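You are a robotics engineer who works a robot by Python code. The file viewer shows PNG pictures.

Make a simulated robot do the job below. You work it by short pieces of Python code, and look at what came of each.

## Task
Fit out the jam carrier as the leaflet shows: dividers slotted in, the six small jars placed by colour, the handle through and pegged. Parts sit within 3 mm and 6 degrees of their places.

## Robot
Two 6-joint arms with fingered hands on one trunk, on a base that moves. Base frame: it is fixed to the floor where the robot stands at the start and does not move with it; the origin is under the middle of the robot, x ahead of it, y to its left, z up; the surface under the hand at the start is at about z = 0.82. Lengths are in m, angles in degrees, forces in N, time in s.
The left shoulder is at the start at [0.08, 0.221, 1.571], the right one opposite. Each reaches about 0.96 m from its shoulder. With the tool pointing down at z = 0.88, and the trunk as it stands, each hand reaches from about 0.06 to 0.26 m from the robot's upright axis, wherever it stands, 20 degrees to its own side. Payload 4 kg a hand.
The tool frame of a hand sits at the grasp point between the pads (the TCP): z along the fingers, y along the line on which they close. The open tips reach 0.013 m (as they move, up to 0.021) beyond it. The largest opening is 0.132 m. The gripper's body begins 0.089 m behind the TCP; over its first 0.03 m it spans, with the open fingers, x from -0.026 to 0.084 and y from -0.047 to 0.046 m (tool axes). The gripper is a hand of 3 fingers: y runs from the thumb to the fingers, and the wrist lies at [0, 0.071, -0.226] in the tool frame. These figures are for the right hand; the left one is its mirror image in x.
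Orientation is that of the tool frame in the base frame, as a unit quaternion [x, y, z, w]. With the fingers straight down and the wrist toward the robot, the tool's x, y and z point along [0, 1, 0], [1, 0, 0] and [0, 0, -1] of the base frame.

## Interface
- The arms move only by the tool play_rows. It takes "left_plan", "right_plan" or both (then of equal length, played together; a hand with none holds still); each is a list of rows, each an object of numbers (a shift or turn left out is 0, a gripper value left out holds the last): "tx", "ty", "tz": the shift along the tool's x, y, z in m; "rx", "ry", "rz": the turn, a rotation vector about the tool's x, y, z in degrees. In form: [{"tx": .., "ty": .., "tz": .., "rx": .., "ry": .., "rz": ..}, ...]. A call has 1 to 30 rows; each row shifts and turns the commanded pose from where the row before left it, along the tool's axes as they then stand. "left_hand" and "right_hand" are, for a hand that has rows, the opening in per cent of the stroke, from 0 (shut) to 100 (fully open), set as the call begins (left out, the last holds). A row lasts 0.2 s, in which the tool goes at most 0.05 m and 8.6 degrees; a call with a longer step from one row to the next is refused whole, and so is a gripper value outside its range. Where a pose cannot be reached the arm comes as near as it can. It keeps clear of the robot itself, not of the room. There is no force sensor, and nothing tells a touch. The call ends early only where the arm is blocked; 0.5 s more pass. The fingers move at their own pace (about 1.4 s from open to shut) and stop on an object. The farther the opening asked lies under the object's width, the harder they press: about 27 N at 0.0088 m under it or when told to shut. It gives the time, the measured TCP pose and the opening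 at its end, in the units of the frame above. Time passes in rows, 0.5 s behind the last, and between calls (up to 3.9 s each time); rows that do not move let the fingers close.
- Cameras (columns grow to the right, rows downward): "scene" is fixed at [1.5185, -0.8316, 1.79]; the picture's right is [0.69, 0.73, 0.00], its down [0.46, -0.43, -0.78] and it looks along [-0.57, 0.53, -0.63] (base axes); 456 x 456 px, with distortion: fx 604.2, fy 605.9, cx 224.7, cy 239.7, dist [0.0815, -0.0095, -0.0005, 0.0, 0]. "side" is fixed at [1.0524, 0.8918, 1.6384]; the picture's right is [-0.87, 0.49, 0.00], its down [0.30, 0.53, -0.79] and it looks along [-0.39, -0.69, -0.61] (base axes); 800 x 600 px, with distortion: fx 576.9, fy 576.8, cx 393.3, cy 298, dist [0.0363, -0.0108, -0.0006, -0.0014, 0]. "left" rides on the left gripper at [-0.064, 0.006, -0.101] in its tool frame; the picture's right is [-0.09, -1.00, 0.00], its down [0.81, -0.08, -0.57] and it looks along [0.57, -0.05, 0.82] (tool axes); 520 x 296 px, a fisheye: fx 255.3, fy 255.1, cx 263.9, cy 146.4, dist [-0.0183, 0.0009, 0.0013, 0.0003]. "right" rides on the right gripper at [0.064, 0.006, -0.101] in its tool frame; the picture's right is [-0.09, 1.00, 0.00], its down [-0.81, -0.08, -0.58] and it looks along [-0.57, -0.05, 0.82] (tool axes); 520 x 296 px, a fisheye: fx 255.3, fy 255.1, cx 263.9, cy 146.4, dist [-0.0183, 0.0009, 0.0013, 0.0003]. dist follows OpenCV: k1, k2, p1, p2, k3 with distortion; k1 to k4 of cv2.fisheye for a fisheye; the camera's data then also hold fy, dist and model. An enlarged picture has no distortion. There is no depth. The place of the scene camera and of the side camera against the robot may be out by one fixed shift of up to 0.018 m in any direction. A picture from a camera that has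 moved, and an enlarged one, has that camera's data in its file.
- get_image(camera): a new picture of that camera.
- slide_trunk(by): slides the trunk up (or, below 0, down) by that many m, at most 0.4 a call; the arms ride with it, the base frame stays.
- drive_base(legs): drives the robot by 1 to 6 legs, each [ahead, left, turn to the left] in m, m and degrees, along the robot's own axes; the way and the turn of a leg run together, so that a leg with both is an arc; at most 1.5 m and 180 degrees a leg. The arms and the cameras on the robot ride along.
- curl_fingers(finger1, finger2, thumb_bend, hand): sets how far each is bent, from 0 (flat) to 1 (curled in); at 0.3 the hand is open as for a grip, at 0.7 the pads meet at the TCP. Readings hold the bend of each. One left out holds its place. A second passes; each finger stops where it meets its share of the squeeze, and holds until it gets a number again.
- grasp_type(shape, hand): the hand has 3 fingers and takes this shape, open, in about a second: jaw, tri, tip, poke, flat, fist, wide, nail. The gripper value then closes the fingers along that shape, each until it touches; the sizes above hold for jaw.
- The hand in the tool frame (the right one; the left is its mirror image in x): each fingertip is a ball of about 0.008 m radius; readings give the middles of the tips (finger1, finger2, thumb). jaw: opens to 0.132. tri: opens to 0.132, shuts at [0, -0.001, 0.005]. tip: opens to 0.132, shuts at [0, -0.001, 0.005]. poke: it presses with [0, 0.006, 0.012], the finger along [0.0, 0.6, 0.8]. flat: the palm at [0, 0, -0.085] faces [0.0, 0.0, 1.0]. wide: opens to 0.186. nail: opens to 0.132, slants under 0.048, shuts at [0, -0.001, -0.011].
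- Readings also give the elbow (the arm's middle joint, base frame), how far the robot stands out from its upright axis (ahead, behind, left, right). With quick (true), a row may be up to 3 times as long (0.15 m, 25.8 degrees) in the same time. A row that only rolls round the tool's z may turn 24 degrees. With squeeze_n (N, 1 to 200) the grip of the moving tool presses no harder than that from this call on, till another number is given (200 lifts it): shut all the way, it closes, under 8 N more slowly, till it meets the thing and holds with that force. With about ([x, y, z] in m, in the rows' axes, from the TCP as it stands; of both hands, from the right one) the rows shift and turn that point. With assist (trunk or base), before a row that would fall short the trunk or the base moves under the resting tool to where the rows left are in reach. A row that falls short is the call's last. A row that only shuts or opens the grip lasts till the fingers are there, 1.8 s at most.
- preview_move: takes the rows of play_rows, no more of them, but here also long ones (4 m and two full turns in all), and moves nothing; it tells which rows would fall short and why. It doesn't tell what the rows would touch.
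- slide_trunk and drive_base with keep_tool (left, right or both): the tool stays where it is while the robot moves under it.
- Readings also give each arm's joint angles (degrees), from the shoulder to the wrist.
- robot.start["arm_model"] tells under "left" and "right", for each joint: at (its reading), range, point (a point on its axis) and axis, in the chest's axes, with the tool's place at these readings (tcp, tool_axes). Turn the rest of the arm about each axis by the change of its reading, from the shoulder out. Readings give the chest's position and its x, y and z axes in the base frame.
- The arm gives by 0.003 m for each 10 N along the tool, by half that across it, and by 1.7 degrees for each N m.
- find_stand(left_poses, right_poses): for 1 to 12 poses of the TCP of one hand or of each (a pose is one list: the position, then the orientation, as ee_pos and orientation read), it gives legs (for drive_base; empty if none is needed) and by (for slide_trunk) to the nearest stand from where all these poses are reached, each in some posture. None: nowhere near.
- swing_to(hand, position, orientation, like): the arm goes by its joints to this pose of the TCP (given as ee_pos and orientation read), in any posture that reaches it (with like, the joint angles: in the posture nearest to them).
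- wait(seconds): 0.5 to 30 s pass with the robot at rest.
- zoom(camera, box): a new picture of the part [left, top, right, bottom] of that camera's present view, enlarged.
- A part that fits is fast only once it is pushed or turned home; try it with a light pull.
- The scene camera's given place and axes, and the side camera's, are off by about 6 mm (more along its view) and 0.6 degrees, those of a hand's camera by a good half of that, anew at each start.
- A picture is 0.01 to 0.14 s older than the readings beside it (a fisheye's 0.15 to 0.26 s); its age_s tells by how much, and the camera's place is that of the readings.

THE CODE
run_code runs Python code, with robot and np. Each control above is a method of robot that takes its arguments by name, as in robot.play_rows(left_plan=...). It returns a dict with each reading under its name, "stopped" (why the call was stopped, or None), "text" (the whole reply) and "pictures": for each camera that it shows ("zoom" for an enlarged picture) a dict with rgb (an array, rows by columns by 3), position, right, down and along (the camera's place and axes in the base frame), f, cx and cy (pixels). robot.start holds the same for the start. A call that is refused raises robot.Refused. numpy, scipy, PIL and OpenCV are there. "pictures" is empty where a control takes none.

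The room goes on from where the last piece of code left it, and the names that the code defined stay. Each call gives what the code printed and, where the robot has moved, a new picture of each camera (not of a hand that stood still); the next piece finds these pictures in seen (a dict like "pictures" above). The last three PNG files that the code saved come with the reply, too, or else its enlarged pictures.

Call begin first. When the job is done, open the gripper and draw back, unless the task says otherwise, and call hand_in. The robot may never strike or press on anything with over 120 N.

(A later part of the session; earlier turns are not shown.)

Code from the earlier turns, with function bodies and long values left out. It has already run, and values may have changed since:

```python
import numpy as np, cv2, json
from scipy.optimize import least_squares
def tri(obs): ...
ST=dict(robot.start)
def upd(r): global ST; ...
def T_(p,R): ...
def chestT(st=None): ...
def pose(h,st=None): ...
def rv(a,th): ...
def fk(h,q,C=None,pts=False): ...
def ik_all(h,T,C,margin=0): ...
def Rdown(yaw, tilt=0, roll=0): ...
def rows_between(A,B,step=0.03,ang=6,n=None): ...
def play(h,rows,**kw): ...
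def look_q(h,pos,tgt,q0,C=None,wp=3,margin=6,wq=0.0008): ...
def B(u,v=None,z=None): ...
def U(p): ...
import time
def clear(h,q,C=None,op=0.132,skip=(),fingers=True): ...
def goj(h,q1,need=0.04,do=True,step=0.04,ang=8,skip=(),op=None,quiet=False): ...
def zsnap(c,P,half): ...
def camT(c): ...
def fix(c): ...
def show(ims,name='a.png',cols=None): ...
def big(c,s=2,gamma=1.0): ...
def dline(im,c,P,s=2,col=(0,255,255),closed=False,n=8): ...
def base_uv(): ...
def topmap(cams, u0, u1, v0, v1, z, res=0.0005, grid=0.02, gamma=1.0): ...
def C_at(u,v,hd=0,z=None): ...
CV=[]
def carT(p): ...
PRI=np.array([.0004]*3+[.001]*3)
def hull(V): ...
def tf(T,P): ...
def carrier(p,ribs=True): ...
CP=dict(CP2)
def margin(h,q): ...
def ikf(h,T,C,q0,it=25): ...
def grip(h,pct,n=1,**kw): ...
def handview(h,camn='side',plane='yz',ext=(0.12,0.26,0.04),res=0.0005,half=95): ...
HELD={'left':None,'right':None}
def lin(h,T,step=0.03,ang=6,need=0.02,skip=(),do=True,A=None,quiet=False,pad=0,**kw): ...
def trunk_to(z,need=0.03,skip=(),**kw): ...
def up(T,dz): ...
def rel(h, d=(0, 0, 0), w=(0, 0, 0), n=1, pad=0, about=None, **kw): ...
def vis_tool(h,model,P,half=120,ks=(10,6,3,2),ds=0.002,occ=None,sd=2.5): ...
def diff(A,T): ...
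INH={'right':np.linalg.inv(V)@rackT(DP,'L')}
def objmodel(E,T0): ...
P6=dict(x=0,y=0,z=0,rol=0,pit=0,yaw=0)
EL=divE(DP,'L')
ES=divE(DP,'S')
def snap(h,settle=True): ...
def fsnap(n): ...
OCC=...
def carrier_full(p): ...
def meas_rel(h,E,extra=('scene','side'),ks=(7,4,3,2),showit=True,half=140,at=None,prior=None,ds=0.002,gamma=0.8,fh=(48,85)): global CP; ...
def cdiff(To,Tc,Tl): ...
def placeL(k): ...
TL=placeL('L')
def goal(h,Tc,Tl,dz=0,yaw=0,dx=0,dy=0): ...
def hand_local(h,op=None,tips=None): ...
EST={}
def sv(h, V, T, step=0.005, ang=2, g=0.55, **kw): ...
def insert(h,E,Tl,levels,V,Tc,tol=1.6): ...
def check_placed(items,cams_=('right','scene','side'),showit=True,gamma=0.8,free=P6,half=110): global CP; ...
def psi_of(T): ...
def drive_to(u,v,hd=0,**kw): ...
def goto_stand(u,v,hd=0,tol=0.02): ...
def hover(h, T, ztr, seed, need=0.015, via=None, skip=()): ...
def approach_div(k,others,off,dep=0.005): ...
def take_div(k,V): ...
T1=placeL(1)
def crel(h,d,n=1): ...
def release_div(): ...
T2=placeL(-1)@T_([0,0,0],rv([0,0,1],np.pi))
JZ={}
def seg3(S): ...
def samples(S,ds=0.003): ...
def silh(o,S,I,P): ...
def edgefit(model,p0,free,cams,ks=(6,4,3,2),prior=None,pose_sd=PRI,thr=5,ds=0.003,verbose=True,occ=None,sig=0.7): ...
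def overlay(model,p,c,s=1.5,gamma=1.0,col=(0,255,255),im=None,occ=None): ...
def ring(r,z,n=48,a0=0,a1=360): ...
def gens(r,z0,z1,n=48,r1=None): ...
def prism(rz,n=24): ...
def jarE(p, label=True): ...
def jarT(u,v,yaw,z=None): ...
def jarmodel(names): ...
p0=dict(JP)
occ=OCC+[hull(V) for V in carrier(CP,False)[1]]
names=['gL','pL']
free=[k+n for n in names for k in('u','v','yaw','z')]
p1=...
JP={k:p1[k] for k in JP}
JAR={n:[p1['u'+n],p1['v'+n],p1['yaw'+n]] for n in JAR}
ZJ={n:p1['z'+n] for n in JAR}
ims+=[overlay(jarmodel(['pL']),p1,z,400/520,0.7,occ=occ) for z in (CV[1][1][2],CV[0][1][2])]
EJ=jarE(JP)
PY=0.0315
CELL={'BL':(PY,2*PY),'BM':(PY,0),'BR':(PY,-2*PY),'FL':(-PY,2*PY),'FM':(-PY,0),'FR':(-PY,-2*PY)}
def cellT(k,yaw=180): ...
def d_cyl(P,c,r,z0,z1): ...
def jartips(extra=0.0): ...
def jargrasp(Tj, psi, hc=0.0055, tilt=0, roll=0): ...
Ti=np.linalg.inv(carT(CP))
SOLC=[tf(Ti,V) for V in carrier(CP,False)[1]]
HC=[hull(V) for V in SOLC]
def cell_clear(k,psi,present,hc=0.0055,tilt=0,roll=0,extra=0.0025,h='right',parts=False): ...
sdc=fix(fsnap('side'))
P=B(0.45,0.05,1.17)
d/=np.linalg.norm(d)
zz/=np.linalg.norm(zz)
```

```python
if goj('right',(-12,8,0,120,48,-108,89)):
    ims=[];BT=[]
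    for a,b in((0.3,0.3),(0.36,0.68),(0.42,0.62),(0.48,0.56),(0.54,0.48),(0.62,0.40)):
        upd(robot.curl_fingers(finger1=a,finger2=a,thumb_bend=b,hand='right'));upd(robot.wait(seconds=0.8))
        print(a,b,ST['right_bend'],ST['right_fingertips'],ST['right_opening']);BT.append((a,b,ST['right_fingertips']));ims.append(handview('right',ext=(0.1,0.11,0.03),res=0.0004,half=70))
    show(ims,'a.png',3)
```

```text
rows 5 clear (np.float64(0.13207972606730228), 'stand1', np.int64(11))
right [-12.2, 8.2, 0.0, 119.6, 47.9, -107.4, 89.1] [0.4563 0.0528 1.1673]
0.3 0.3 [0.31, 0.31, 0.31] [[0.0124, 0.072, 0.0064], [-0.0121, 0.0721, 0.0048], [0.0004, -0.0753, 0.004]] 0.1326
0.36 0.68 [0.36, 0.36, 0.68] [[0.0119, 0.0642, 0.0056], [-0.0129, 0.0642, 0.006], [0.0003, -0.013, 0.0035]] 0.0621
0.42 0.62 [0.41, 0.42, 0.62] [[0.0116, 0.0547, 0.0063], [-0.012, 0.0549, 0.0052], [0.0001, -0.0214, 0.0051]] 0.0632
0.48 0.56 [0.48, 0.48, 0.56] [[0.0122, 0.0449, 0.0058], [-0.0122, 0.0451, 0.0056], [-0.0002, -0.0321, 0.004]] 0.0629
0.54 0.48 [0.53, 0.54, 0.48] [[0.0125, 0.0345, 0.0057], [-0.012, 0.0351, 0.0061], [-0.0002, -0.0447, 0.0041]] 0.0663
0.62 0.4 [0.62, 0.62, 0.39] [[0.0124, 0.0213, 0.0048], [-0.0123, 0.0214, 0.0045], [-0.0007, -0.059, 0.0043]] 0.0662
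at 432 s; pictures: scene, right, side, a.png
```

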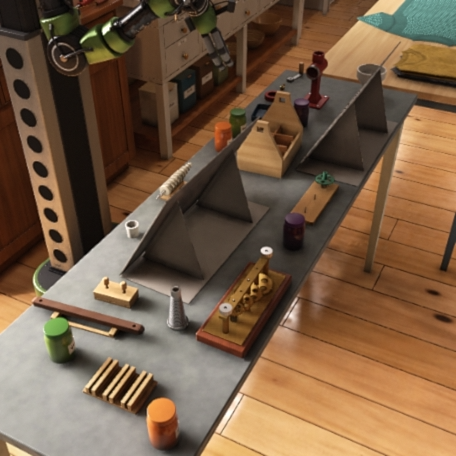

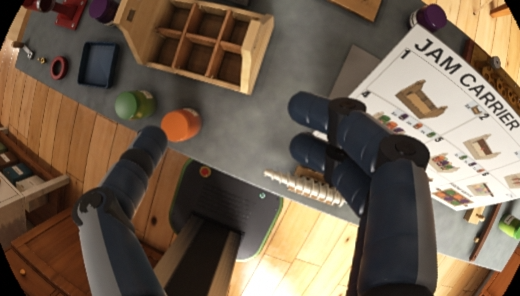

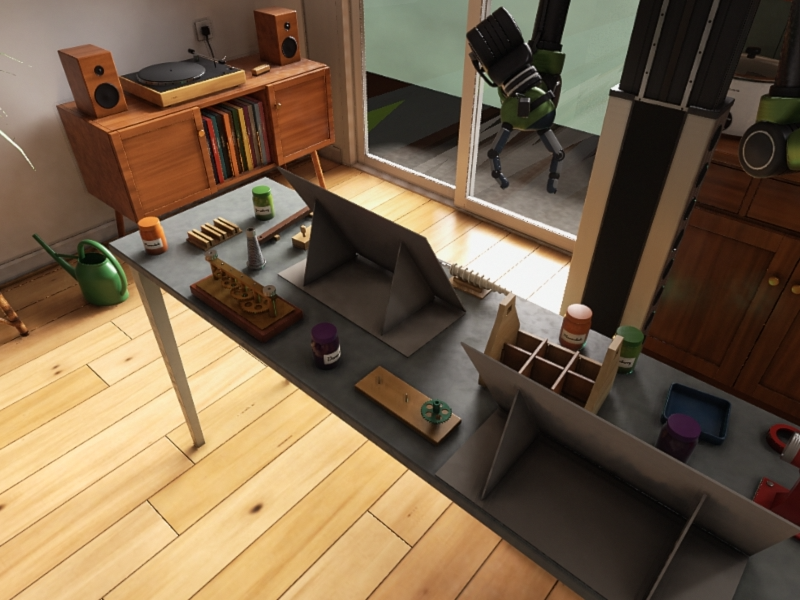

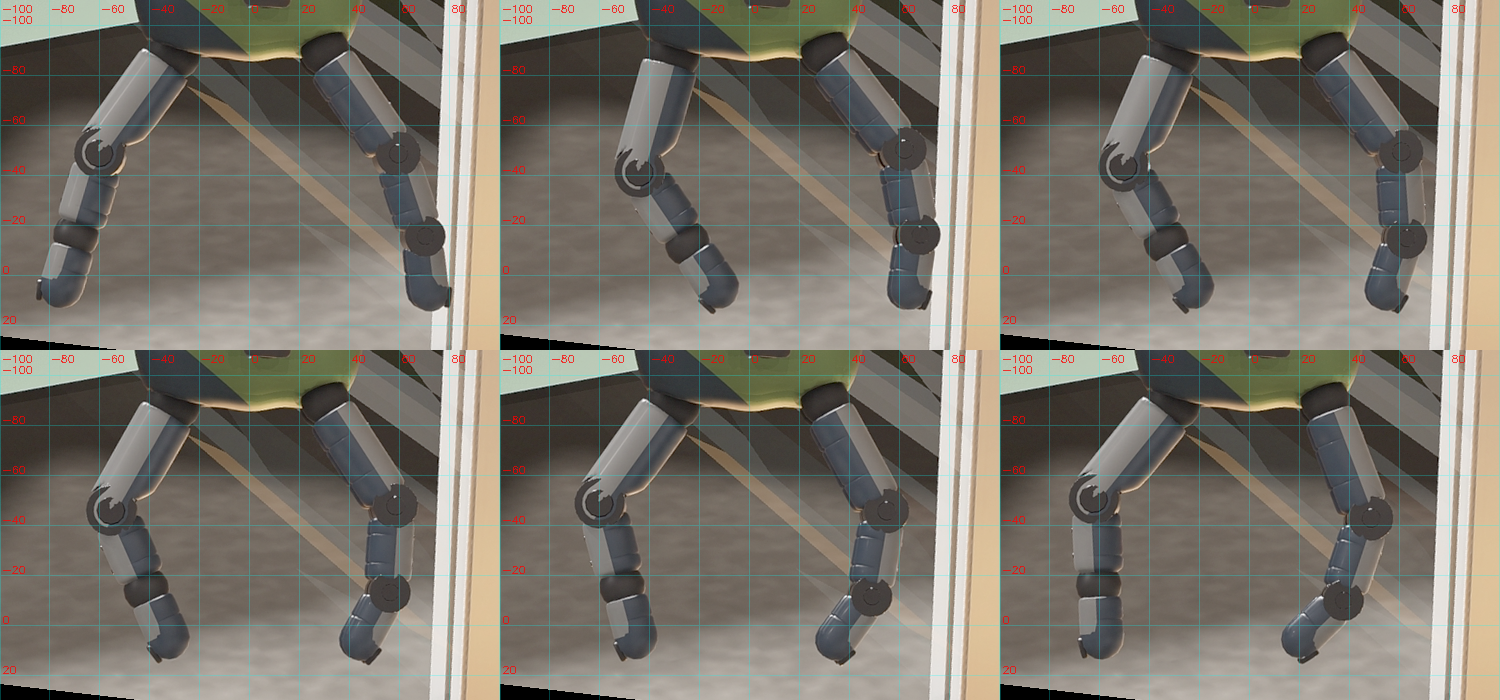

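```python
def hand_local(h,op=None,tips=None):
    s=1 if h=='right' else -1;L=[]
    if tips is None: o=op/2+0.008;tips=[[0.012,o,0.005],[-0.012,o,0.005],[0,-o-0.001,0.0035]]
    def seg(a,b,r0,r1,n):
        for t in np.linspace(0,1,n): L.append((np.array(a)+(np.array(b)-np.array(a))*t,r0+(r1-r0)*t))
    for t in tips[:2]:
        y=t[1];xs=[0.002,0.0095,0.021,0.035,0.045,0.055,0.064,0.072];x=0.012*np.sign(t[0]);ip=lambda v:np.interp(y,xs,v)
        pip=[x,ip([.036,.041,.048,.054,.058,.0605,.0615,.0595]),ip([-.039,-.040,-.043,-.046,-.048,-.0495,-.05,-.0485])]
        dip=[x,ip([.020,.027,.0375,.0485,.056,.0625,.068,.070]),ip([-.008,-.008,-.0095,-.011,-.013,-.015,-.016,-.0155])]
        seg([x,y,t[2]],dip,0.008,0.0083,8);seg(dip,pip,0.0085,0.0092,6);seg(pip,[x,0.03,-0.089],0.0095,0.01,7)
    y=-tips[2][1];xs=[0.0,0.013,0.021,0.032,0.045,0.059,0.075];kn=[0,-np.interp(y,xs,[.036,.0445,.050,.0555,.0605,.0625,.060]),np.interp(y,xs,[-.039,-.041,-.043,-.046,-.0485,-.0505,-.048])]
    seg([0,-y,tips[2][2]],kn,0.009,0.0105,14);seg(kn,[0,-0.03,-0.088],0.011,0.012,7)
    nf=len(L)
    seg([0,-0.019,-0.114],[0,0.019,-0.114],0.028,0.028,4);seg([0.03*s,0.006,-0.115],[0.068*s,0.006,-0.106],0.014,0.017,4);L.append((np.array([0.07*s,0.006,-0.125]),0.017))
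    seg([0,0.012,-0.16],[0,0.04,-0.19],0.036,0.045,3);L.append((np.array([0,0.071,-0.226]),0.06));L.append((np.array([-0.038*s,0,-0.12]),0.016))
    return np.array([a for a,b in L]),np.array([b for a,b in L]),nf
def jartips(e=0,xf=0.0,xt=None):
    xt=xf if xt is None else xt;yt=e-0.033-xt
    return [[0.012,e+0.0297+xf,0.0055],[-0.012,e+0.0297+xf,0.0055],[0,yt,np.interp(yt,[-0.02,-0.01,0.001],[0.004,0.003,0.0015])]]
def jargrasp(Tj,psi,hc=0.0055,tilt=0,roll=0,e=0):
    R=Rdown(psi,tilt,roll);ctr_=Tj[:3,3]+[0,0,JP['Hj']-hc];return T_(ctr_-R@np.array([0,e,0.0046]),R)
def cell_clear(k,psi,present,hc=0.0055,tilt=0,roll=0,e=0,xf=0.002,xt=0.002,h='right',parts=False):
    T=jargrasp(cellT(k),psi,hc,tilt,roll,e);Lp,Lr,nf=hand_local(h,tips=jartips(e,xf,xt));P=tf(T,Lp)
    dw=min(((P@E[:,:3].T+E[:,3]).max(1)-Lr).min() for E in HC)
    dj=min([9]+[min((d_cyl(P,CELL[n],0.024,0,0.087)-Lr).min(),(d_cyl(P,CELL[n],0.027,0,0.068)-Lr).min()) for n in present])
    return (round(dw*1e3,1),round(dj*1e3,1)) if parts else min(dw,dj)
pres=['BL','BM','BR','FM']
for e in(0,0.01,0.02,0.025,0.03):
    print(e,[cell_clear('FR',0,pres,hc,t,0,e,0,0.004,parts=True) for hc,t in((0.0055,0),(0.0045,0),(0.0055,-3))],cell_clear('FL',0,pres,e=e,xf=0,xt=0.004,parts=True))
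res=[]
for psi in list(range(125,240,5)):
  for roll in(-20,-15,-10,-5,0,5,10,15,20):
    for e in(0,-0.012,-0.024):
        res.append((cell_clear('FR',psi,pres,0.0055,0,roll,e,0.002,0.002),psi,roll,e))
res.sort(reverse=True);print([(round(a*1e3,1),b,c_,d_) for a,b,c_,d_ in res[:12]])
print([ (round(a*1e3,1),b,c_,d_) for a,b,c_,d_ in res if d_==0][:6])
```

```text
0 [(np.float64(7.1), np.float64(-4.0)), (np.float64(7.1), np.float64(-3.4)), (np.float64(6.6), np.float64(-2.4))] (np.float64(7.1), np.float64(-4.0))
0.01 [(np.float64(7.1), np.float64(-2.5)), (np.float64(7.1), np.float64(-1.9)), (np.float64(6.2), np.float64(-1.0))] (np.float64(7.1), np.float64(-2.5))
0.02 [(np.float64(7.1), np.float64(-0.6)), (np.float64(7.1), np.float64(-0.1)), (np.float64(6.2), np.float64(0.5))] (np.float64(7.1), np.float64(-0.6))
0.025 [(np.float64(7.1), np.float64(0.4)), (np.float64(7.1), np.float64(0.7)), (np.float64(6.6), np.float64(1.3))] (np.float64(7.1), np.float64(0.4))
0.03 [(np.float64(7.1), np.float64(1.2)), (np.float64(7.1), np.float64(1.5)), (np.float64(6.3), np.float64(2.1))] (np.float64(7.1), np.float64(1.2))
[(np.float64(2.6), 150, 5, -0.024), (np.float64(2.6), 150, 10, -0.024), (np.float64(1.9), 150, 15, -0.024), (np.float64(1.7), 150, 10, -0.012), (np.float64(1.3), 155, 0, -0.024), (np.float64(1.2), 150, 20, -0.024), (np.float64(1.1), 150, 15, -0.012), (np.float64(0.8), 155, 5, -0.024), (np.float64(0.4), 150, 15, 0), (np.float64(0.3), 150, 20, -0.012), (np.float64(0.2), 155, 10, -0.024), (np.float64(0.2), 145, 20, -0.012)]
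[(np.float64(0.4), 150, 15, 0), (np.float64(-0.1), 145, 20, 0), (np.float64(-0.6), 150, 20, 0), (np.float64(-0.9), 200, 20, 0), (np.float64(-1.4), 200, 15, 0), (np.float64(-1.5), 155, 10, 0)]
at 432 s; pictures: none, as the robot has not moved
```

```python
res=[]
for psi in np.arange(144,158,2):
  for roll in(2,5,8,11):
    for e in(-0.012,-0.018,-0.024):
      for tilt in(0,3):
        res.append((cell_clear('FR',psi,pres,0.0055,tilt,roll,e,0.004,0.001),psi,roll,e,tilt))
res.sort(reverse=True);print([(round(a*1e3,1),int(b),c_,d_,t) for a,b,c_,d_,t in res[:14]])
print([cell_clear('FL',360-148,pres,0.0055,0,-8,e,0.004,0.001,parts=True) for e in(-0.018,-0.024)])
upd(robot.grasp_type(shape='jaw',hand='right'))
q,e=look_q('right',B(0.40,0.40,1.22),B(0.5,0.5,0.85),(-35,30,0,80,30,-80,120),wq=0.001);print(np.round(q),e)
if goj('right',q):
    c=snap('right');MV=fix(c);zz=fix(zsnap(c,B(0.52,0.52,0.9),110));zs=fix(zsnap(fsnap('scene'),B(0.55,0.54,0.93),45))
    show([big(zz,1.5,0.7),big(zs,1.7,0.7),topmap([MV],0.28,0.80,0.1,0.8,0.825,0.0009,0.05,0.7)],cols=2)
```

```text
[(np.float64(3.2), 150, 11, -0.018, 3), (np.float64(3.2), 150, 11, -0.024, 3), (np.float64(3.2), 150, 8, -0.018, 3), (np.float64(3.2), 150, 8, -0.024, 3), (np.float64(3.2), 152, 5, -0.024, 3), (np.float64(3.1), 150, 5, -0.024, 3), (np.float64(3.1), 150, 8, -0.024, 0), (np.float64(3.1), 152, 2, -0.024, 3), (np.float64(3.0), 150, 5, -0.024, 0), (np.float64(3.0), 152, 8, -0.024, 3), (np.float64(2.9), 152, 5, -0.018, 3), (np.float64(2.9), 150, 11, -0.024, 0), (np.float64(2.8), 150, 8, -0.018, 0), (np.float64(2.8), 150, 11, -0.012, 3)]
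[(np.float64(1.4), np.float64(3.9)), (np.float64(2.1), np.float64(4.3))]
[-57.  20.   0.  80.  20. -35.  98.] 0.0064987946556962824
rows 11 clear (np.float64(0.030617936350793497), 'mill', np.int64(49))
too near (np.float64(0.030617936350793497), 'mill', np.int64(49))
at 433 s; pictures: scene, right, side
```

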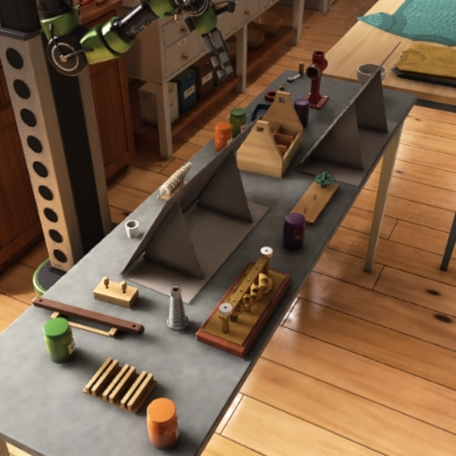

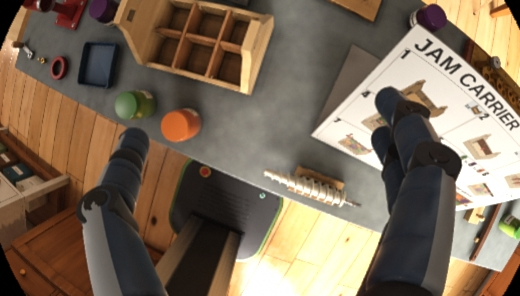

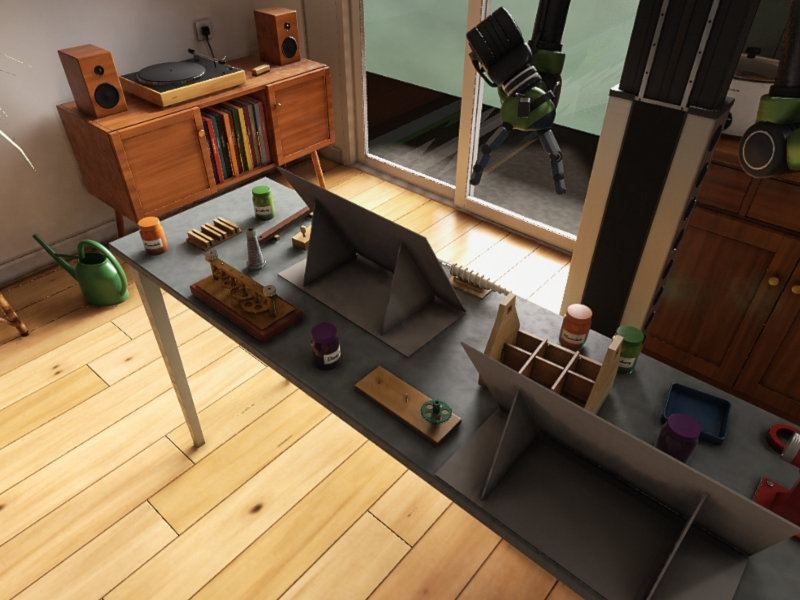

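```python
q,e=look_q('right',B(0.38,0.38,1.27),B(0.5,0.5,0.85),(-35,30,0,80,30,-80,120),wq=0.001);print(np.round(q),e)
if goj('right',q):
    c=snap('right');MV=fix(c);zz=fix(zsnap(c,B(0.52,0.52,0.9),90));zs=fix(zsnap(fsnap('scene'),B(0.55,0.54,0.93),45))
    show([big(zz,1.5,0.7),big(zs,1.7,0.7),topmap([MV],0.28,0.80,0.1,0.8,0.825,0.0009,0.05,0.7)],cols=2)
```

```text
[-57.  16.   0.  93.  19. -44.  98.] 0.005307630342902476
rows 11 clear (np.float64(0.08406560154676317), 'mill', np.int64(49))
right [-56.5, 15.4, 0.0, 94.1, 20.1, -44.5, 97.6] [0.4175 0.4068 1.1602]
at 436 s; pictures: scene, right, side, a.png
```

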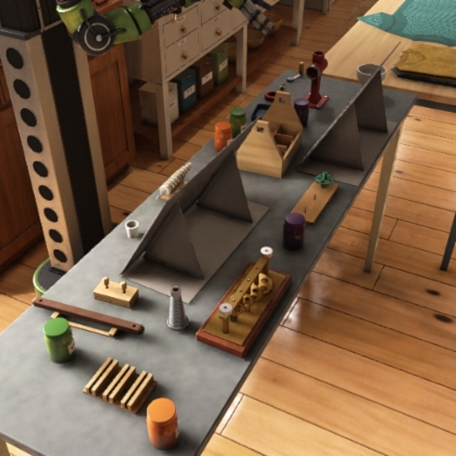

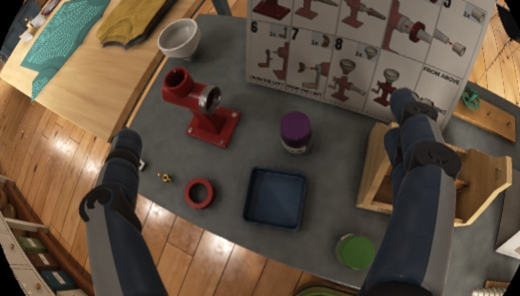

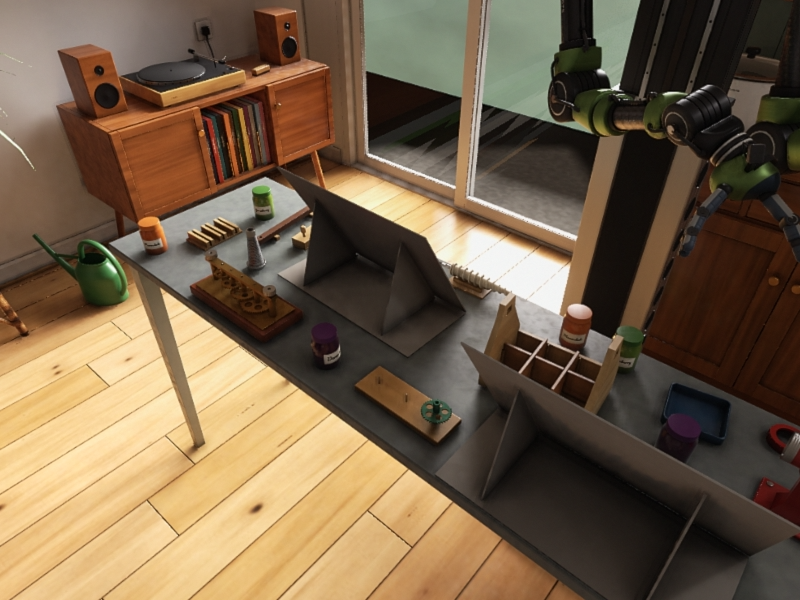

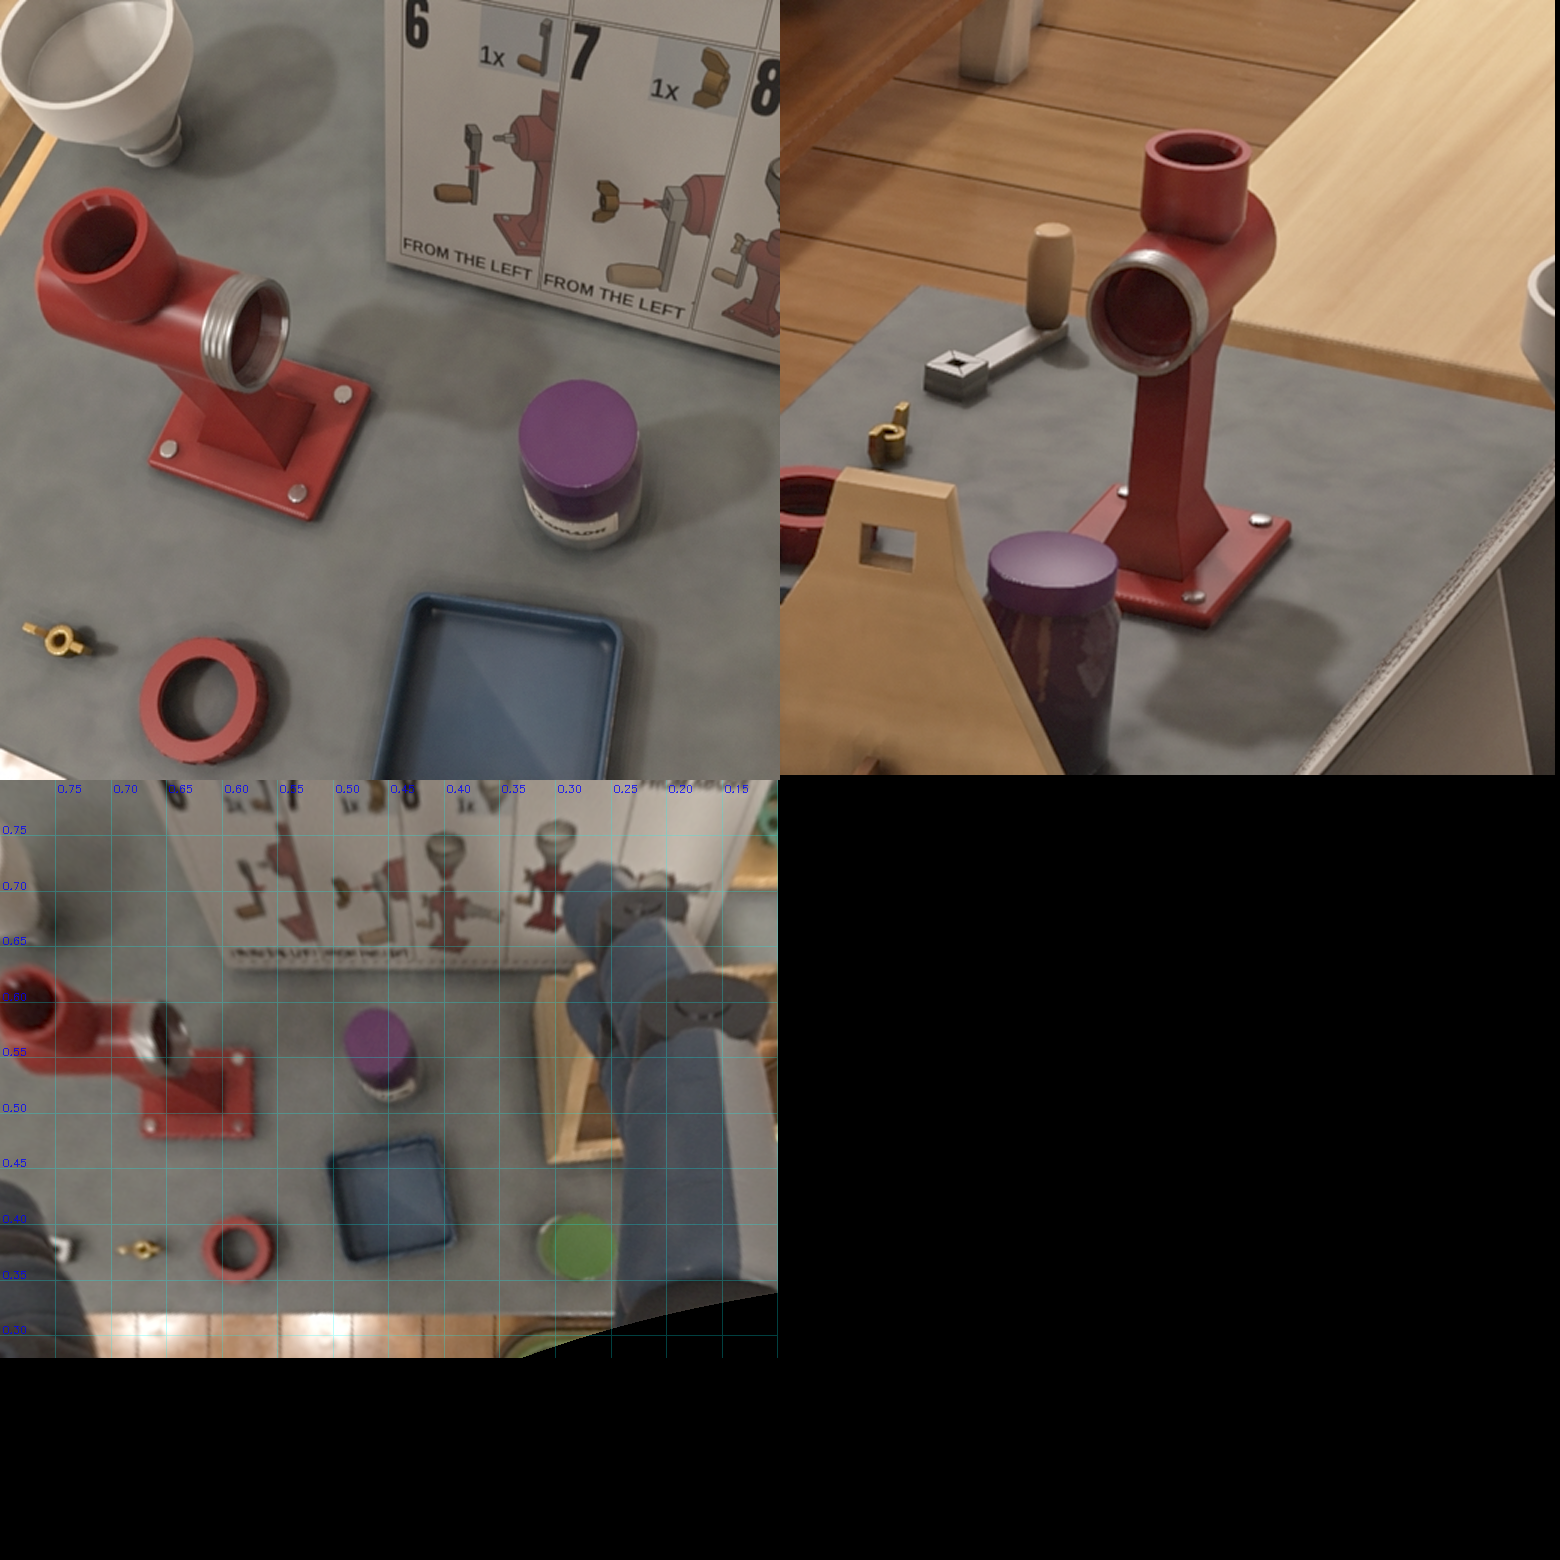

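```python
print('mill top',U(tri([(zz,(96/1.5,233/1.5)),(zs,((1198-780)/1.7,151/1.7))])[0]),'mouth',U(tri([(zz,(260/1.5,335/1.5)),(zs,((1143-780)/1.7,318/1.7))])[0]))
p1,cs=edgefit(jarmodel(['pL']),p1,['upL','vpL','yawpL'],[zz]+JZ['pL'],ks=(9,5,3),ds=0.002,occ=occ,prior={'yawpL':15});JAR['pL']=[p1['upL'],p1['vpL'],p1['yawpL']]
OBS={'table':((0.315,-0.96,0.76),(0.83,0.87,0.823)),'auger':((0.32,-0.22,0.8),(0.40,0.0,0.88)),'cup':((0.35,-0.37,0.8),(0.41,-0.30,0.86)),
 'carrier':((0.452,0.10,0.8),(0.61,0.32,0.99)),'mill':((0.48,0.545,0.8),(0.56,0.69,1.03)),'tray':((0.36,0.385,0.8),(0.48,0.51,0.85)),'millparts':((0.34,0.55,0.8),(0.42,0.87,0.89)),'funnel':((0.6,0.68,0.8),(0.74,0.83,0.95)),
 'gears':((0.67,-0.56,0.8),(0.80,-0.26,0.93)),'gearboard':((0.69,-0.05,0.8),(0.8,0.18,0.88)),'cone':((0.60,-0.56,0.8),(0.67,-0.49,0.935)),'rack':((0.55,-0.76,0.8),(0.69,-0.66,0.85)),
 'handle':((0.32,-0.635,0.8),(0.59,-0.57,0.85)),'pegs':((0.41,-0.55,0.8),(0.52,-0.48,0.875)),'cabinet':((-1.3,-2,0),(-0.65,2,2))}
for n,(u,v,_) in JAR.items(): OBS[n]=((u-.027,v-.027,0.8),(u+.027,v+.027,0.903))
def wrap(a): return (a+180)%360-180
def place_pose(k,psi,roll=0,e=0,tilt=0): return carT(CP)@jargrasp(cellT(k),psi,0.0055,tilt,roll,e)
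def pick_pose(n,k,psi,roll=0,e=0,tilt=0):
    return jarT(*JAR[n],ZJ[n])@np.linalg.inv(cellT(k))@jargrasp(cellT(k),psi,0.0055,tilt,roll,e)
def find(h,T,lift,skip,us=(-0.03,-0.1,-0.18),azs=range(-50,51,10),zs=(1.25,1.33,1.41,1.48,1.55),top=3,op=0.07,need=0.025,quiet=False):
    out=[];t=U(T[:3,3]);psi=psi_of(T);sg=1 if h=='right' else -1;other='left' if h=='right' else 'right'
    for u in us:
        for az in azs:
            v=t[1]-(t[0]-u-0.08)*np.tan(np.radians(az))+0.22*sg
            if not -1.0<v<0.9: continue
            relv=wrap(psi-az);seed=[-az*sg,35,0,60,25*np.sign(-relv*sg)*min(1,abs(relv)/60),-90,np.clip(-relv*sg*0.9,-165,165)]
            for z in zs:
                C=C_at(u,v,0,z);q,e=ikf(h,T,C,seed)
                if e>2e-3: continue
                q2,e=ikf(h,up(T,lift),C,q)
                if e>2e-3: continue
                m=min(margin(h,q),margin(h,q2))
                if m>1: out.append((m,u,round(float(v),2),z,q,q2,C))
    out.sort(key=lambda a:-a[0]);res=[]
    for m,u,v,z,q,q2,C in out[:25]:
        c=min(clear(h,q,C,op,skip),clear(h,q2,C,op,skip),clear(other,ST[other+'_joint angles'],C,0.13),key=lambda a:a[0] if a[1]!='other arm' else 9)
        if c[0]>need or c[1]=='other arm': res.append((m,u,v,z,q,q2,c))
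        if len(res)>=top: break
    if not quiet:
        for m,u,v,z,q,q2,c in res: print('   m%.0f'%m,u,v,z,np.round(q).astype(int),np.round(q2).astype(int),'%.3f'%c[0],c[1])
    return res
t=time.time()
for n,k,psis in(('oR','BM',(270,290,310,340)),('pM','FM',(230,250,270,290)),('pM','BR',(165,180)),('gR','BL',(190,0)),('pL','BR',(170,)),('pL','FM',(100,240))):
    for psi in psis:
        print(n,k,psi,'pick psi %.0f'%psi_of(pick_pose(n,k,psi)));find('right',pick_pose(n,k,psi),0.05,(n,),top=1);find('right',place_pose(k,psi),0.09,('carrier',),top=1)
print(time.time()-t)
```

```text
mill top [0.5177 0.6203 0.9948] mouth [0.5178 0.5709 0.9453]
pts [184, 115, 102] med px 0.31 {'upL': (0.5336, 0.0005), 'vpL': (0.4454, 0.0005), 'yawpL': (-178.435, 0.6642)}
oR BM 270 pick psi 139
   m35 -0.03 -0.55 1.33 [  -4   50    0   47  -29  -69 -131] [  -4   51    0   53  -28  -76 -135] 0.043 rack
   m31 -0.03 0.0 1.41 [-34  44   0  46  36 -72 113] [-34  45   0  60  35 -84 122] 0.073 table
oR BM 290 pick psi 159
   m27 -0.03 -0.67 1.33 [ -13   51    0   46  -24  -64 -141] [ -13   52    0   52  -22  -71 -145] 0.041 rack
   m19 -0.03 0.0 1.41 [-33  52   0  31  40 -79  92] [-33  50   0  50  40 -93 103] 0.067 stand2
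oR BM 310 pick psi 179
   m15 -0.03 -0.8 1.25 [ -22   60    0   41  -16  -64 -155] [ -21   62    0   45  -15  -70 -157] 0.042 rack
   m6 -0.03 0.0 1.33 [-33  58   0  34  40 -99  82] [ -33   59    0   47   42 -109   92] 0.058 stand2
oR BM 340 pick psi -151
   m31 -0.03 -0.42 1.25 [ 14  55   0  52  27 -76 138] [ 14  57   0  55  26 -82 141] 0.045 rack
pM FM 230 pick psi 144
   m40 -0.1 0.33 1.55 [ -3  17   0  68  35 -62 118] [ -3  16   0  84  31 -75 127] 0.046 oL
pM FM 250 pick psi 164
   m39 -0.03 0.17 1.55 [-23  15   0  70  35 -63 118] [-23  14   0  86  32 -76 127] 0.061 oL
pM FM 270 pick psi -176
   m34 -0.03 0.05 1.55 [-33  31   0  46  40 -62 104] [-33  27   0  67  36 -76 115] 0.073 table
pM FM 290 pick psi -156
   m23 -0.03 -0.11 1.33 [-44  55   0  39  38 -81 107] [-44  57   0  50  38 -92 116] 0.067 gL
pM BR 165 pick psi 79
   m36 -0.03 0.07 1.48 [ -34   27    0   64  -30  -64 -129] [ -34   28    0   78  -27  -77 -136] 0.052 stand2
pM BR 180 pick psi 94
   m35 -0.03 0.67 1.55 [ 35  30   0  47  33 -49 125] [ 35  27   0  68  27 -65 135] 0.049 stand2
gR BL 190 pick psi 51
   m24 -0.03 -0.13 1.55 [ 33  33   0  41 -40 -82 -75] [ 33  29   0  56 -40 -91 -82] 0.042 handle
   m37 -0.03 0.79 1.55 [ 36  29   0  49  37 -56 115] [ 36  26   0  69  32 -70 125] 0.060 stand2
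gR BL 0 pick psi -139
   m44 -0.03 -0.48 1.55 [  8  -1   0  89  33 -63 123] [  8  -2   0  98  31 -71 128] 0.048 handle
pL BR 170 pick psi 172
   m42 -0.03 0.39 1.55 [ -34   22    0   59  -32  -54 -124] [ -34   20    0   70  -29  -62 -130] 0.039 tray
   m36 -0.03 -0.07 1.41 [ -44   43    0   48  -32  -66 -124] [ -44   44    0   61  -30  -79 -132] 0.051 stand2
pL FM 100 pick psi 102
   m39 -0.03 0.84 1.55 [  13   18    0   65  -39  -69 -105] [  13   16    0   75  -37  -76 -111] 0.032 mill
   m40 -0.03 0.68 1.55 [  24   16    0   69  -34  -62 -119] [  24   15    0   86  -31  -75 -128] 0.062 gL
pL FM 240 pick psi -118
   m45 -0.03 0.49 1.55 [-13  14   0  70  34 -60 121] [-13  13   0  80  31 -67 127] 0.036 mill
   m42 -0.1 0.24 1.55 [-14  22   0  61  35 -60 117] [-14  20   0  78  32 -73 126] 0.053 oL
72.74052929878235
at 436 s; pictures: none, as the robot has not moved
```

```python
sdc=fix(fsnap('side'));scc=fix(fsnap('scene'));b=base_uv();print(b,ST['stands out'])
ims=[big(sdc,1.3,0.6),big(scc,1.7,0.6)]
for im,c,s in zip(ims,(sdc,scc),(1.3,1.7)):
    for du,col in((0.05,(0,255,0)),(0.10,(0,255,255)),(0.15,(255,0,255))):
        for dv in(-0.1,0.1): dline(im,c,B([[b[0]+du,b[1]+dv,0.3],[b[0]+du,b[1]+dv,1.1]]),s,col)
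show(ims)
for n,k,psis in(('pM','FM',(225,240,270,300)),('pM','BR',(165,180))):
    for psi in psis:
        print(n,k,psi,'pick psi %.0f'%psi_of(pick_pose(n,k,psi)));find('right',pick_pose(n,k,psi),0.05,(n,),us=(0.02,0.07),azs=range(-50,11,10),zs=(1.4,1.48,1.55),top=2)
```

```text
[-0.0551  0.0799  0.    ] [0.53, 0.29, 0.735, 0.317]
pM FM 225 pick psi 139
   m7 0.07 0.29 1.55 [  18   45    0   19  -31  -30 -133] [  18   35    0   45  -21  -45 -146] 0.031 stand1
pM FM 240 pick psi 154
pM FM 270 pick psi -176
pM FM 300 pick psi -146
pM BR 165 pick psi 79
   m13 0.07 0.17 1.48 [  4  48   0  25 -40 -82 -74] [  4  43   0  44 -40 -93 -82] 0.029 stand1
   m11 0.07 0.07 1.48 [ -6  49   0  23 -38 -87 -65] [ -6  43   0  43 -38 -98 -74] 0.033 stand1
pM BR 180 pick psi 94
   m14 0.07 0.29 1.48 [ 14  48   0  26 -42 -66 -93] [  14   42    0   45  -39  -77 -102] 0.027 stand1
   m6 0.07 -0.04 1.48 [-16  52   0  18 -39 -82 -67] [-16  44   0  42 -39 -95 -78] 0.038 stand1
at 436 s; pictures: none, as the robot has not moved
```

View /workdir/runs/start0/a.png

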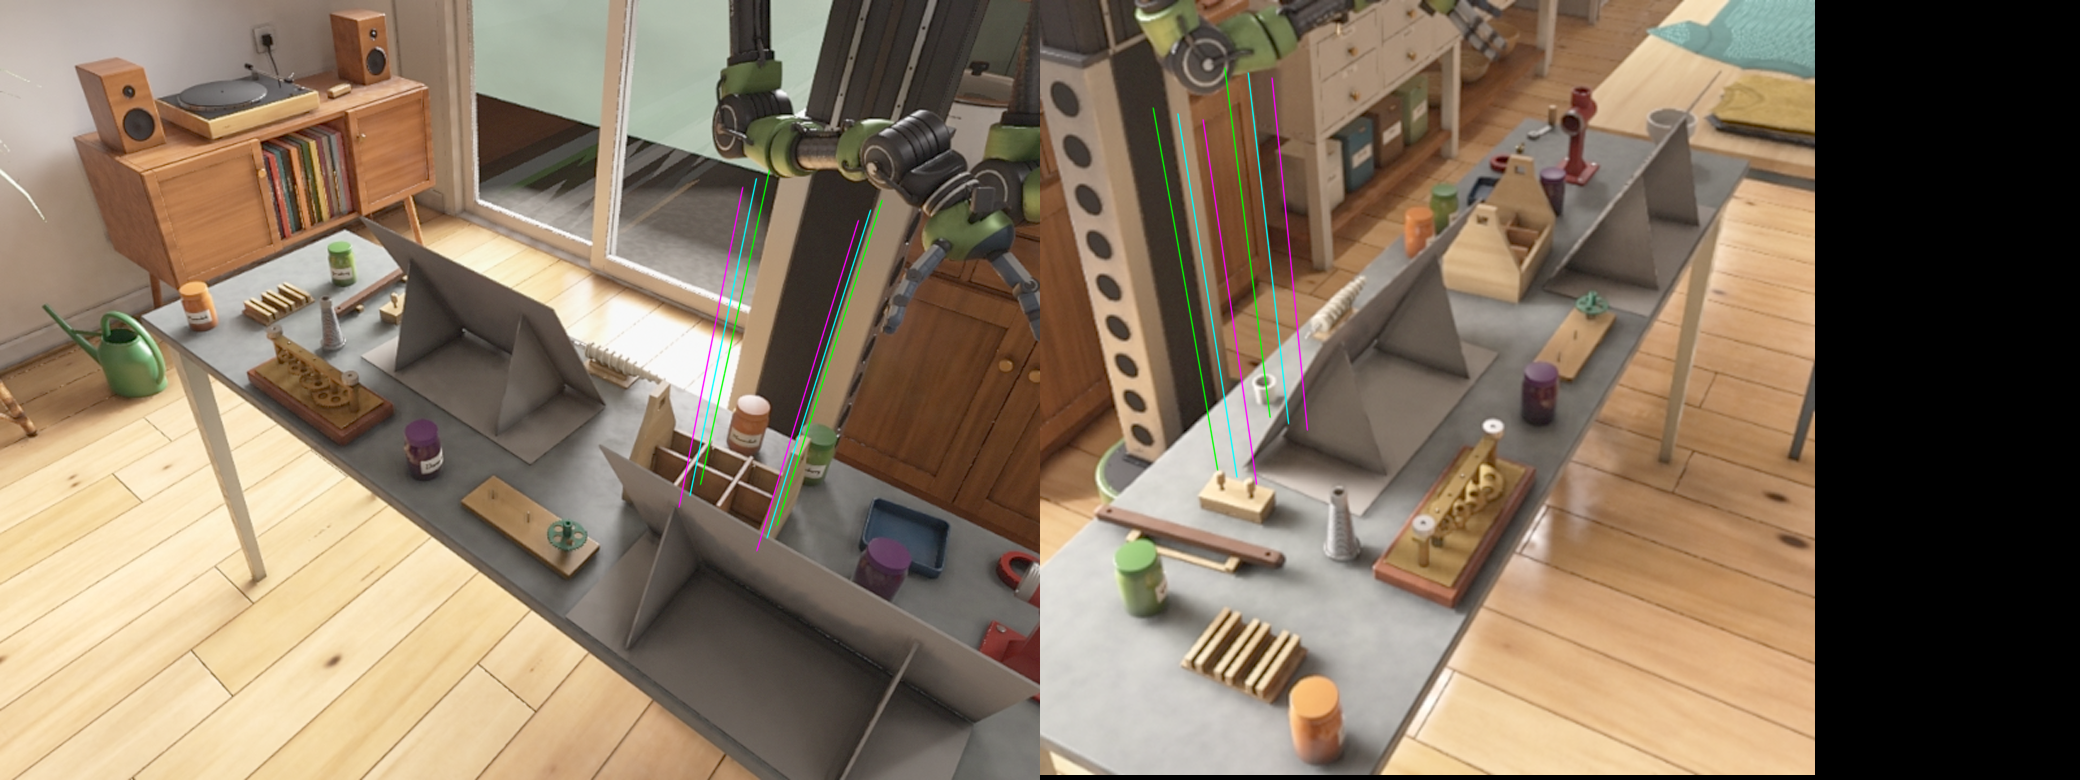

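```python
for n,k,psis in(('pM','FM',(225,240,270)),('pM','BR',(170,))):
    for psi in psis:
        print(n,k,psi,'pick psi %.0f'%psi_of(pick_pose(n,k,psi)));find('right',pick_pose(n,k,psi),0.05,(n,),us=(0.12,),azs=range(-50,11,10),zs=(1.48,1.52,1.56),top=2)
for n,k,psi,roll in(('oL','FL',210,-8),('gL','FR',150,8)):
    print(n,k,'pick psi %.0f'%psi_of(pick_pose(n,k,psi,roll,-0.022)));find('right',pick_pose(n,k,psi,roll,-0.022),0.05,(n,),us=(-0.1,-0.18),zs=(1.41,1.48,1.55),top=2,need=0.01);find('right',place_pose(k,psi,roll,-0.022),0.09,('carrier',),us=(-0.03,-0.1),zs=(1.33,1.41,1.48),top=2)
```

```text
pM FM 225 pick psi 139
   m5 0.12 0.39 1.56 [  29   44    0   17  -21  -24 -151] [  29   34    0   45  -12  -41 -161] 0.035 stand1
pM FM 240 pick psi 154
pM FM 270 pick psi -176
pM BR 170 pick psi 84
   m17 0.12 0.39 1.48 [ 24  46   0  29 -41 -68 -94] [  24   42    0   46  -39  -77 -102] 0.028 stand1
   m17 0.12 0.17 1.56 [  3  39   0  29 -42 -75 -73] [  3  32   0  49 -40 -86 -82] 0.041 gears
oL FL pick psi 49
gL FR pick psi -18
at 436 s; pictures: none, as the robot has not moved
```

```python
for n,k,psi,roll in(('oL','FL',210,-8),('gL','FR',150,8)):
    print(n,k,'pick');find('right',pick_pose(n,k,psi,roll,-0.022),0.05,(n,),us=(-0.1,-0.18),azs=(-40,-20,0,20,40),zs=(1.48,1.55),top=3,need=-1)
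    print('place');find('right',place_pose(k,psi,roll,-0.022),0.09,('carrier','oL','gL'),us=(-0.03,-0.1),azs=(-40,-20,0,20,40),zs=(1.41,1.48),top=3,need=-1)
```

```text
oL FL pick
   m26 -0.1 0.77 1.55 [ 32  25   0  54 -41 -82 -71] [ 32  23   0  66 -41 -89 -77] 0.006 carrier
   m17 -0.1 0.77 1.48 [ 32  22   0  70 -41 -92 -79] [ 32  22   0  78 -41 -98 -85] 0.006 carrier
   m14 -0.18 0.61 1.55 [ 12  28   0  50 -38 -93 -54] [  12   25    0   62  -38 -101  -61] 0.006 carrier
place
   m28 -0.1 0.47 1.48 [  9  13   0  85  33 -73 137] [  9  15   0  97  32 -86 144] 0.071 table
   m26 -0.03 0.47 1.48 [ 10   2   0  98  33 -76 137] [ 10   5   0 110  32 -89 145] 0.071 table
   m22 -0.1 0.66 1.48 [ 29  23   0  70  39 -82 118] [ 29  24   0  84  39 -93 127] 0.071 table
gL FR pick
   m11 -0.1 0.15 1.55 [-31  37   0  34  34 -94  42] [ -31   32    0   51   35 -104   49] -0.009 carrier
   m3 -0.18 0.32 1.55 [-12  41   0  25  25 -99  25] [ -12   34    0   47   27 -112   32] -0.009 carrier
place
   m28 -0.1 0.19 1.48 [ -27   22    0   72  -36  -75 -127] [ -27   23    0   86  -35  -87 -135] 0.071 table
   m23 -0.03 0.21 1.48 [ -29    9    0   89  -36  -80 -129] [ -29   12    0  101  -35  -92 -137] 0.071 table
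   m21 -0.03 0.01 1.48 [ -47   32    0   56  -40  -83 -107] [ -47   32    0   71  -40  -94 -117] 0.071 table
at 436 s; pictures: none, as the robot has not moved
```

```python
EL=(seg3(EL[0]),EL[1]);ES=(seg3(ES[0]),ES[1]);PLACED=[(EL,TL),(ES,T1),(ES,T2)]
def carrier_full(p):
    S,so=carrier(p);S=[seg3(S)];T=carT(p)
    for E,Tl in PLACED: S.append(tf(T@Tl,E[0]));so=so+[tf(T@Tl,V) for V in E[1]]
    return np.vstack(S),so
def set_held(h,E):
    P=np.vstack(E[1]);P=np.unique(np.round(P,3),axis=0);HELD[h]=tf(INH[h],P[::max(1,len(P)//60)])
def tilt_of(T): return np.degrees(np.arccos(np.clip(-T[2,2],-1,1)))
def transit(h,q1,bump=(0,0),need=0.035,do=True,n=24,skip=(),maxtilt=32):
    q0=np.array(ST[h+'_joint angles'],float);q1=np.array(q1,float);C=chestT();Q=[q0]
    for t in np.linspace(0,1,n+1)[1:-1]:
        q=q0+(q1-q0)*t;w=np.sin(np.pi*t);q[1]+=bump[0]*w;q[3]+=bump[1]*w
        def f(x):
            qq=q.copy();qq[4:6]=x;return np.r_[fk(h,qq,C)[:2,2],(x-q[4:6])*0.004]
        x=least_squares(f,np.clip(q[4:6],[-60,-109],[60,-20]),bounds=([-61,-110],[61,-19]),x_scale=30).x;q[4:6]+=(x-q[4:6])*min(1,1.6*w);Q.append(q)
    Q.append(q1);Ts=[fk(h,q,C) for q in Q];w=min((clear(h,q,C,ST[h+'_opening'],skip) for q in Q[1:]),key=lambda a:a[0]);mt=max(tilt_of(T) for T in Ts)
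    rows=[]
    for a,b in zip(Ts[:-1],Ts[1:]): rows+=rows_between(a,b,0.035,7)
    print('transit rows',len(rows),'clear %.3f'%w[0],w[1],'max tilt %.0f'%mt)
    if w[0]<need or mt>maxtilt: return None
    if not do: return True
    r=None
    for i in range(0,len(rows),30):
        p=robot.preview_move(**{h+'_plan':rows[i:i+30]})
        if 'every row' not in p['text']: print(p['text']);return None
        r=play(h,rows[i:i+30])
        if r.get('stopped'): return None
    print('  at',ST[h+'_joint angles']);return r
def jar_at(n): T=jarT(*JAR[n],ZJ[n]);return lambda p:(tf(T,EJ[0]),[tf(T,V) for V in EJ[1]])
def approach_jar(n,G,skip=(),levels=(0.03,0.016,0.0)):
    m=jar_at(n);P=tf(jarT(*JAR[n],ZJ[n]),[0,0,0.06])
    if not lin('right',up(G,0.05),step=0.02,skip=(n,)+tuple(skip),need=0.008,quiet=True): return None
    EST['right']=None
    for dz in levels:
        V,cz=vis_tool('right',m,P,ks=(14,8,4,2),half=110);print(diff(V,G),edgefit.npts,round(edgefit.med,2))
        r=sv('right',V,up(G,dz),0.005)
    V,cz=vis_tool('right',m,P,ks=(12,6,3,2),half=110);print(diff(V,G),edgefit.npts,round(edgefit.med,2));EST['right']=None
    show([overlay(m,{},cz,1.4,0.8),big(zsnap(fsnap('side'),G[:3,3],50),1.2,0.7)]);return V
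def take_jar(n,V,closer=None,lift=0.05):
    if closer: closer()
    else: grip('right',0,squeeze_n=25)
    upd(robot.wait(seconds=1.0));print(ST['right_fingertips'],ST['right_opening'],ST['right_bend'])
    INH['right']=np.linalg.inv(V)@jarT(*JAR[n],ZJ[n]);OBS.pop(n,None)
    rel('right',(0,0,0.012),n=4);rel('right',(0,0,lift-0.012),n=3)
    meas_jar();set_held('right',EJ)
def meas_jar(h='right',extra=('scene','side')):
    c=snap(h);z=fix(zsnap(c,tf(c['tool'],[0,0,0.025]),110));T0=z['toolf']@INH[h]
    cams=[z]+[fix(zsnap(fsnap(n),tf(T0,[0,0,0.045]),36 if n=='scene' else 48)) for n in extra]
    m=objmodel(EJ,T0);p,cs=edgefit(m,P6,list(P6),cams,ks=(12,7,4,2),ds=0.002,pose_sd=PRI*2,prior=dict(x=.003,y=.003,z=.003,rol=3,pit=3,yaw=3),occ=OCC+[hull(V) for V in carrier(CP,False)[1]]);m(p)
    V=camT(cs[0])@np.linalg.inv(camT(z))@z['toolf'];INH[h]=np.linalg.inv(V)@m.T
    show([overlay(m,p,c_,560/c_['rgb'].shape[0],0.8,occ=OCC) for c_ in cs][:3],cols=2);print('lid centre in hand',np.round(tf(INH[h],[0,0,JP['Hj']])*1e3,1),'tilt',round(tilt_of(m.T@T_([0,0,0],rv([1,0,0],np.pi))),1))
trunk_to(1.585)
G=pick_pose('oR','BM',270)
r=transit('right',(0,38,0,88,-28,-90,-135))
if r and goto_stand(-0.03,-0.55) and hover('right',up(G,0.11),1.33,(-4,52,0,58,-28,-82,-138)):
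    grip('right',54);upd(robot.wait(seconds=0.5));print(ST['right_fingertips'])
    V=approach_jar('oR',G)
```

```text
trunk 1.5824 clear 0.113
transit rows 72 clear 0.075 stand1 max tilt 139
at 438 s; pictures: scene, right, left, side
```

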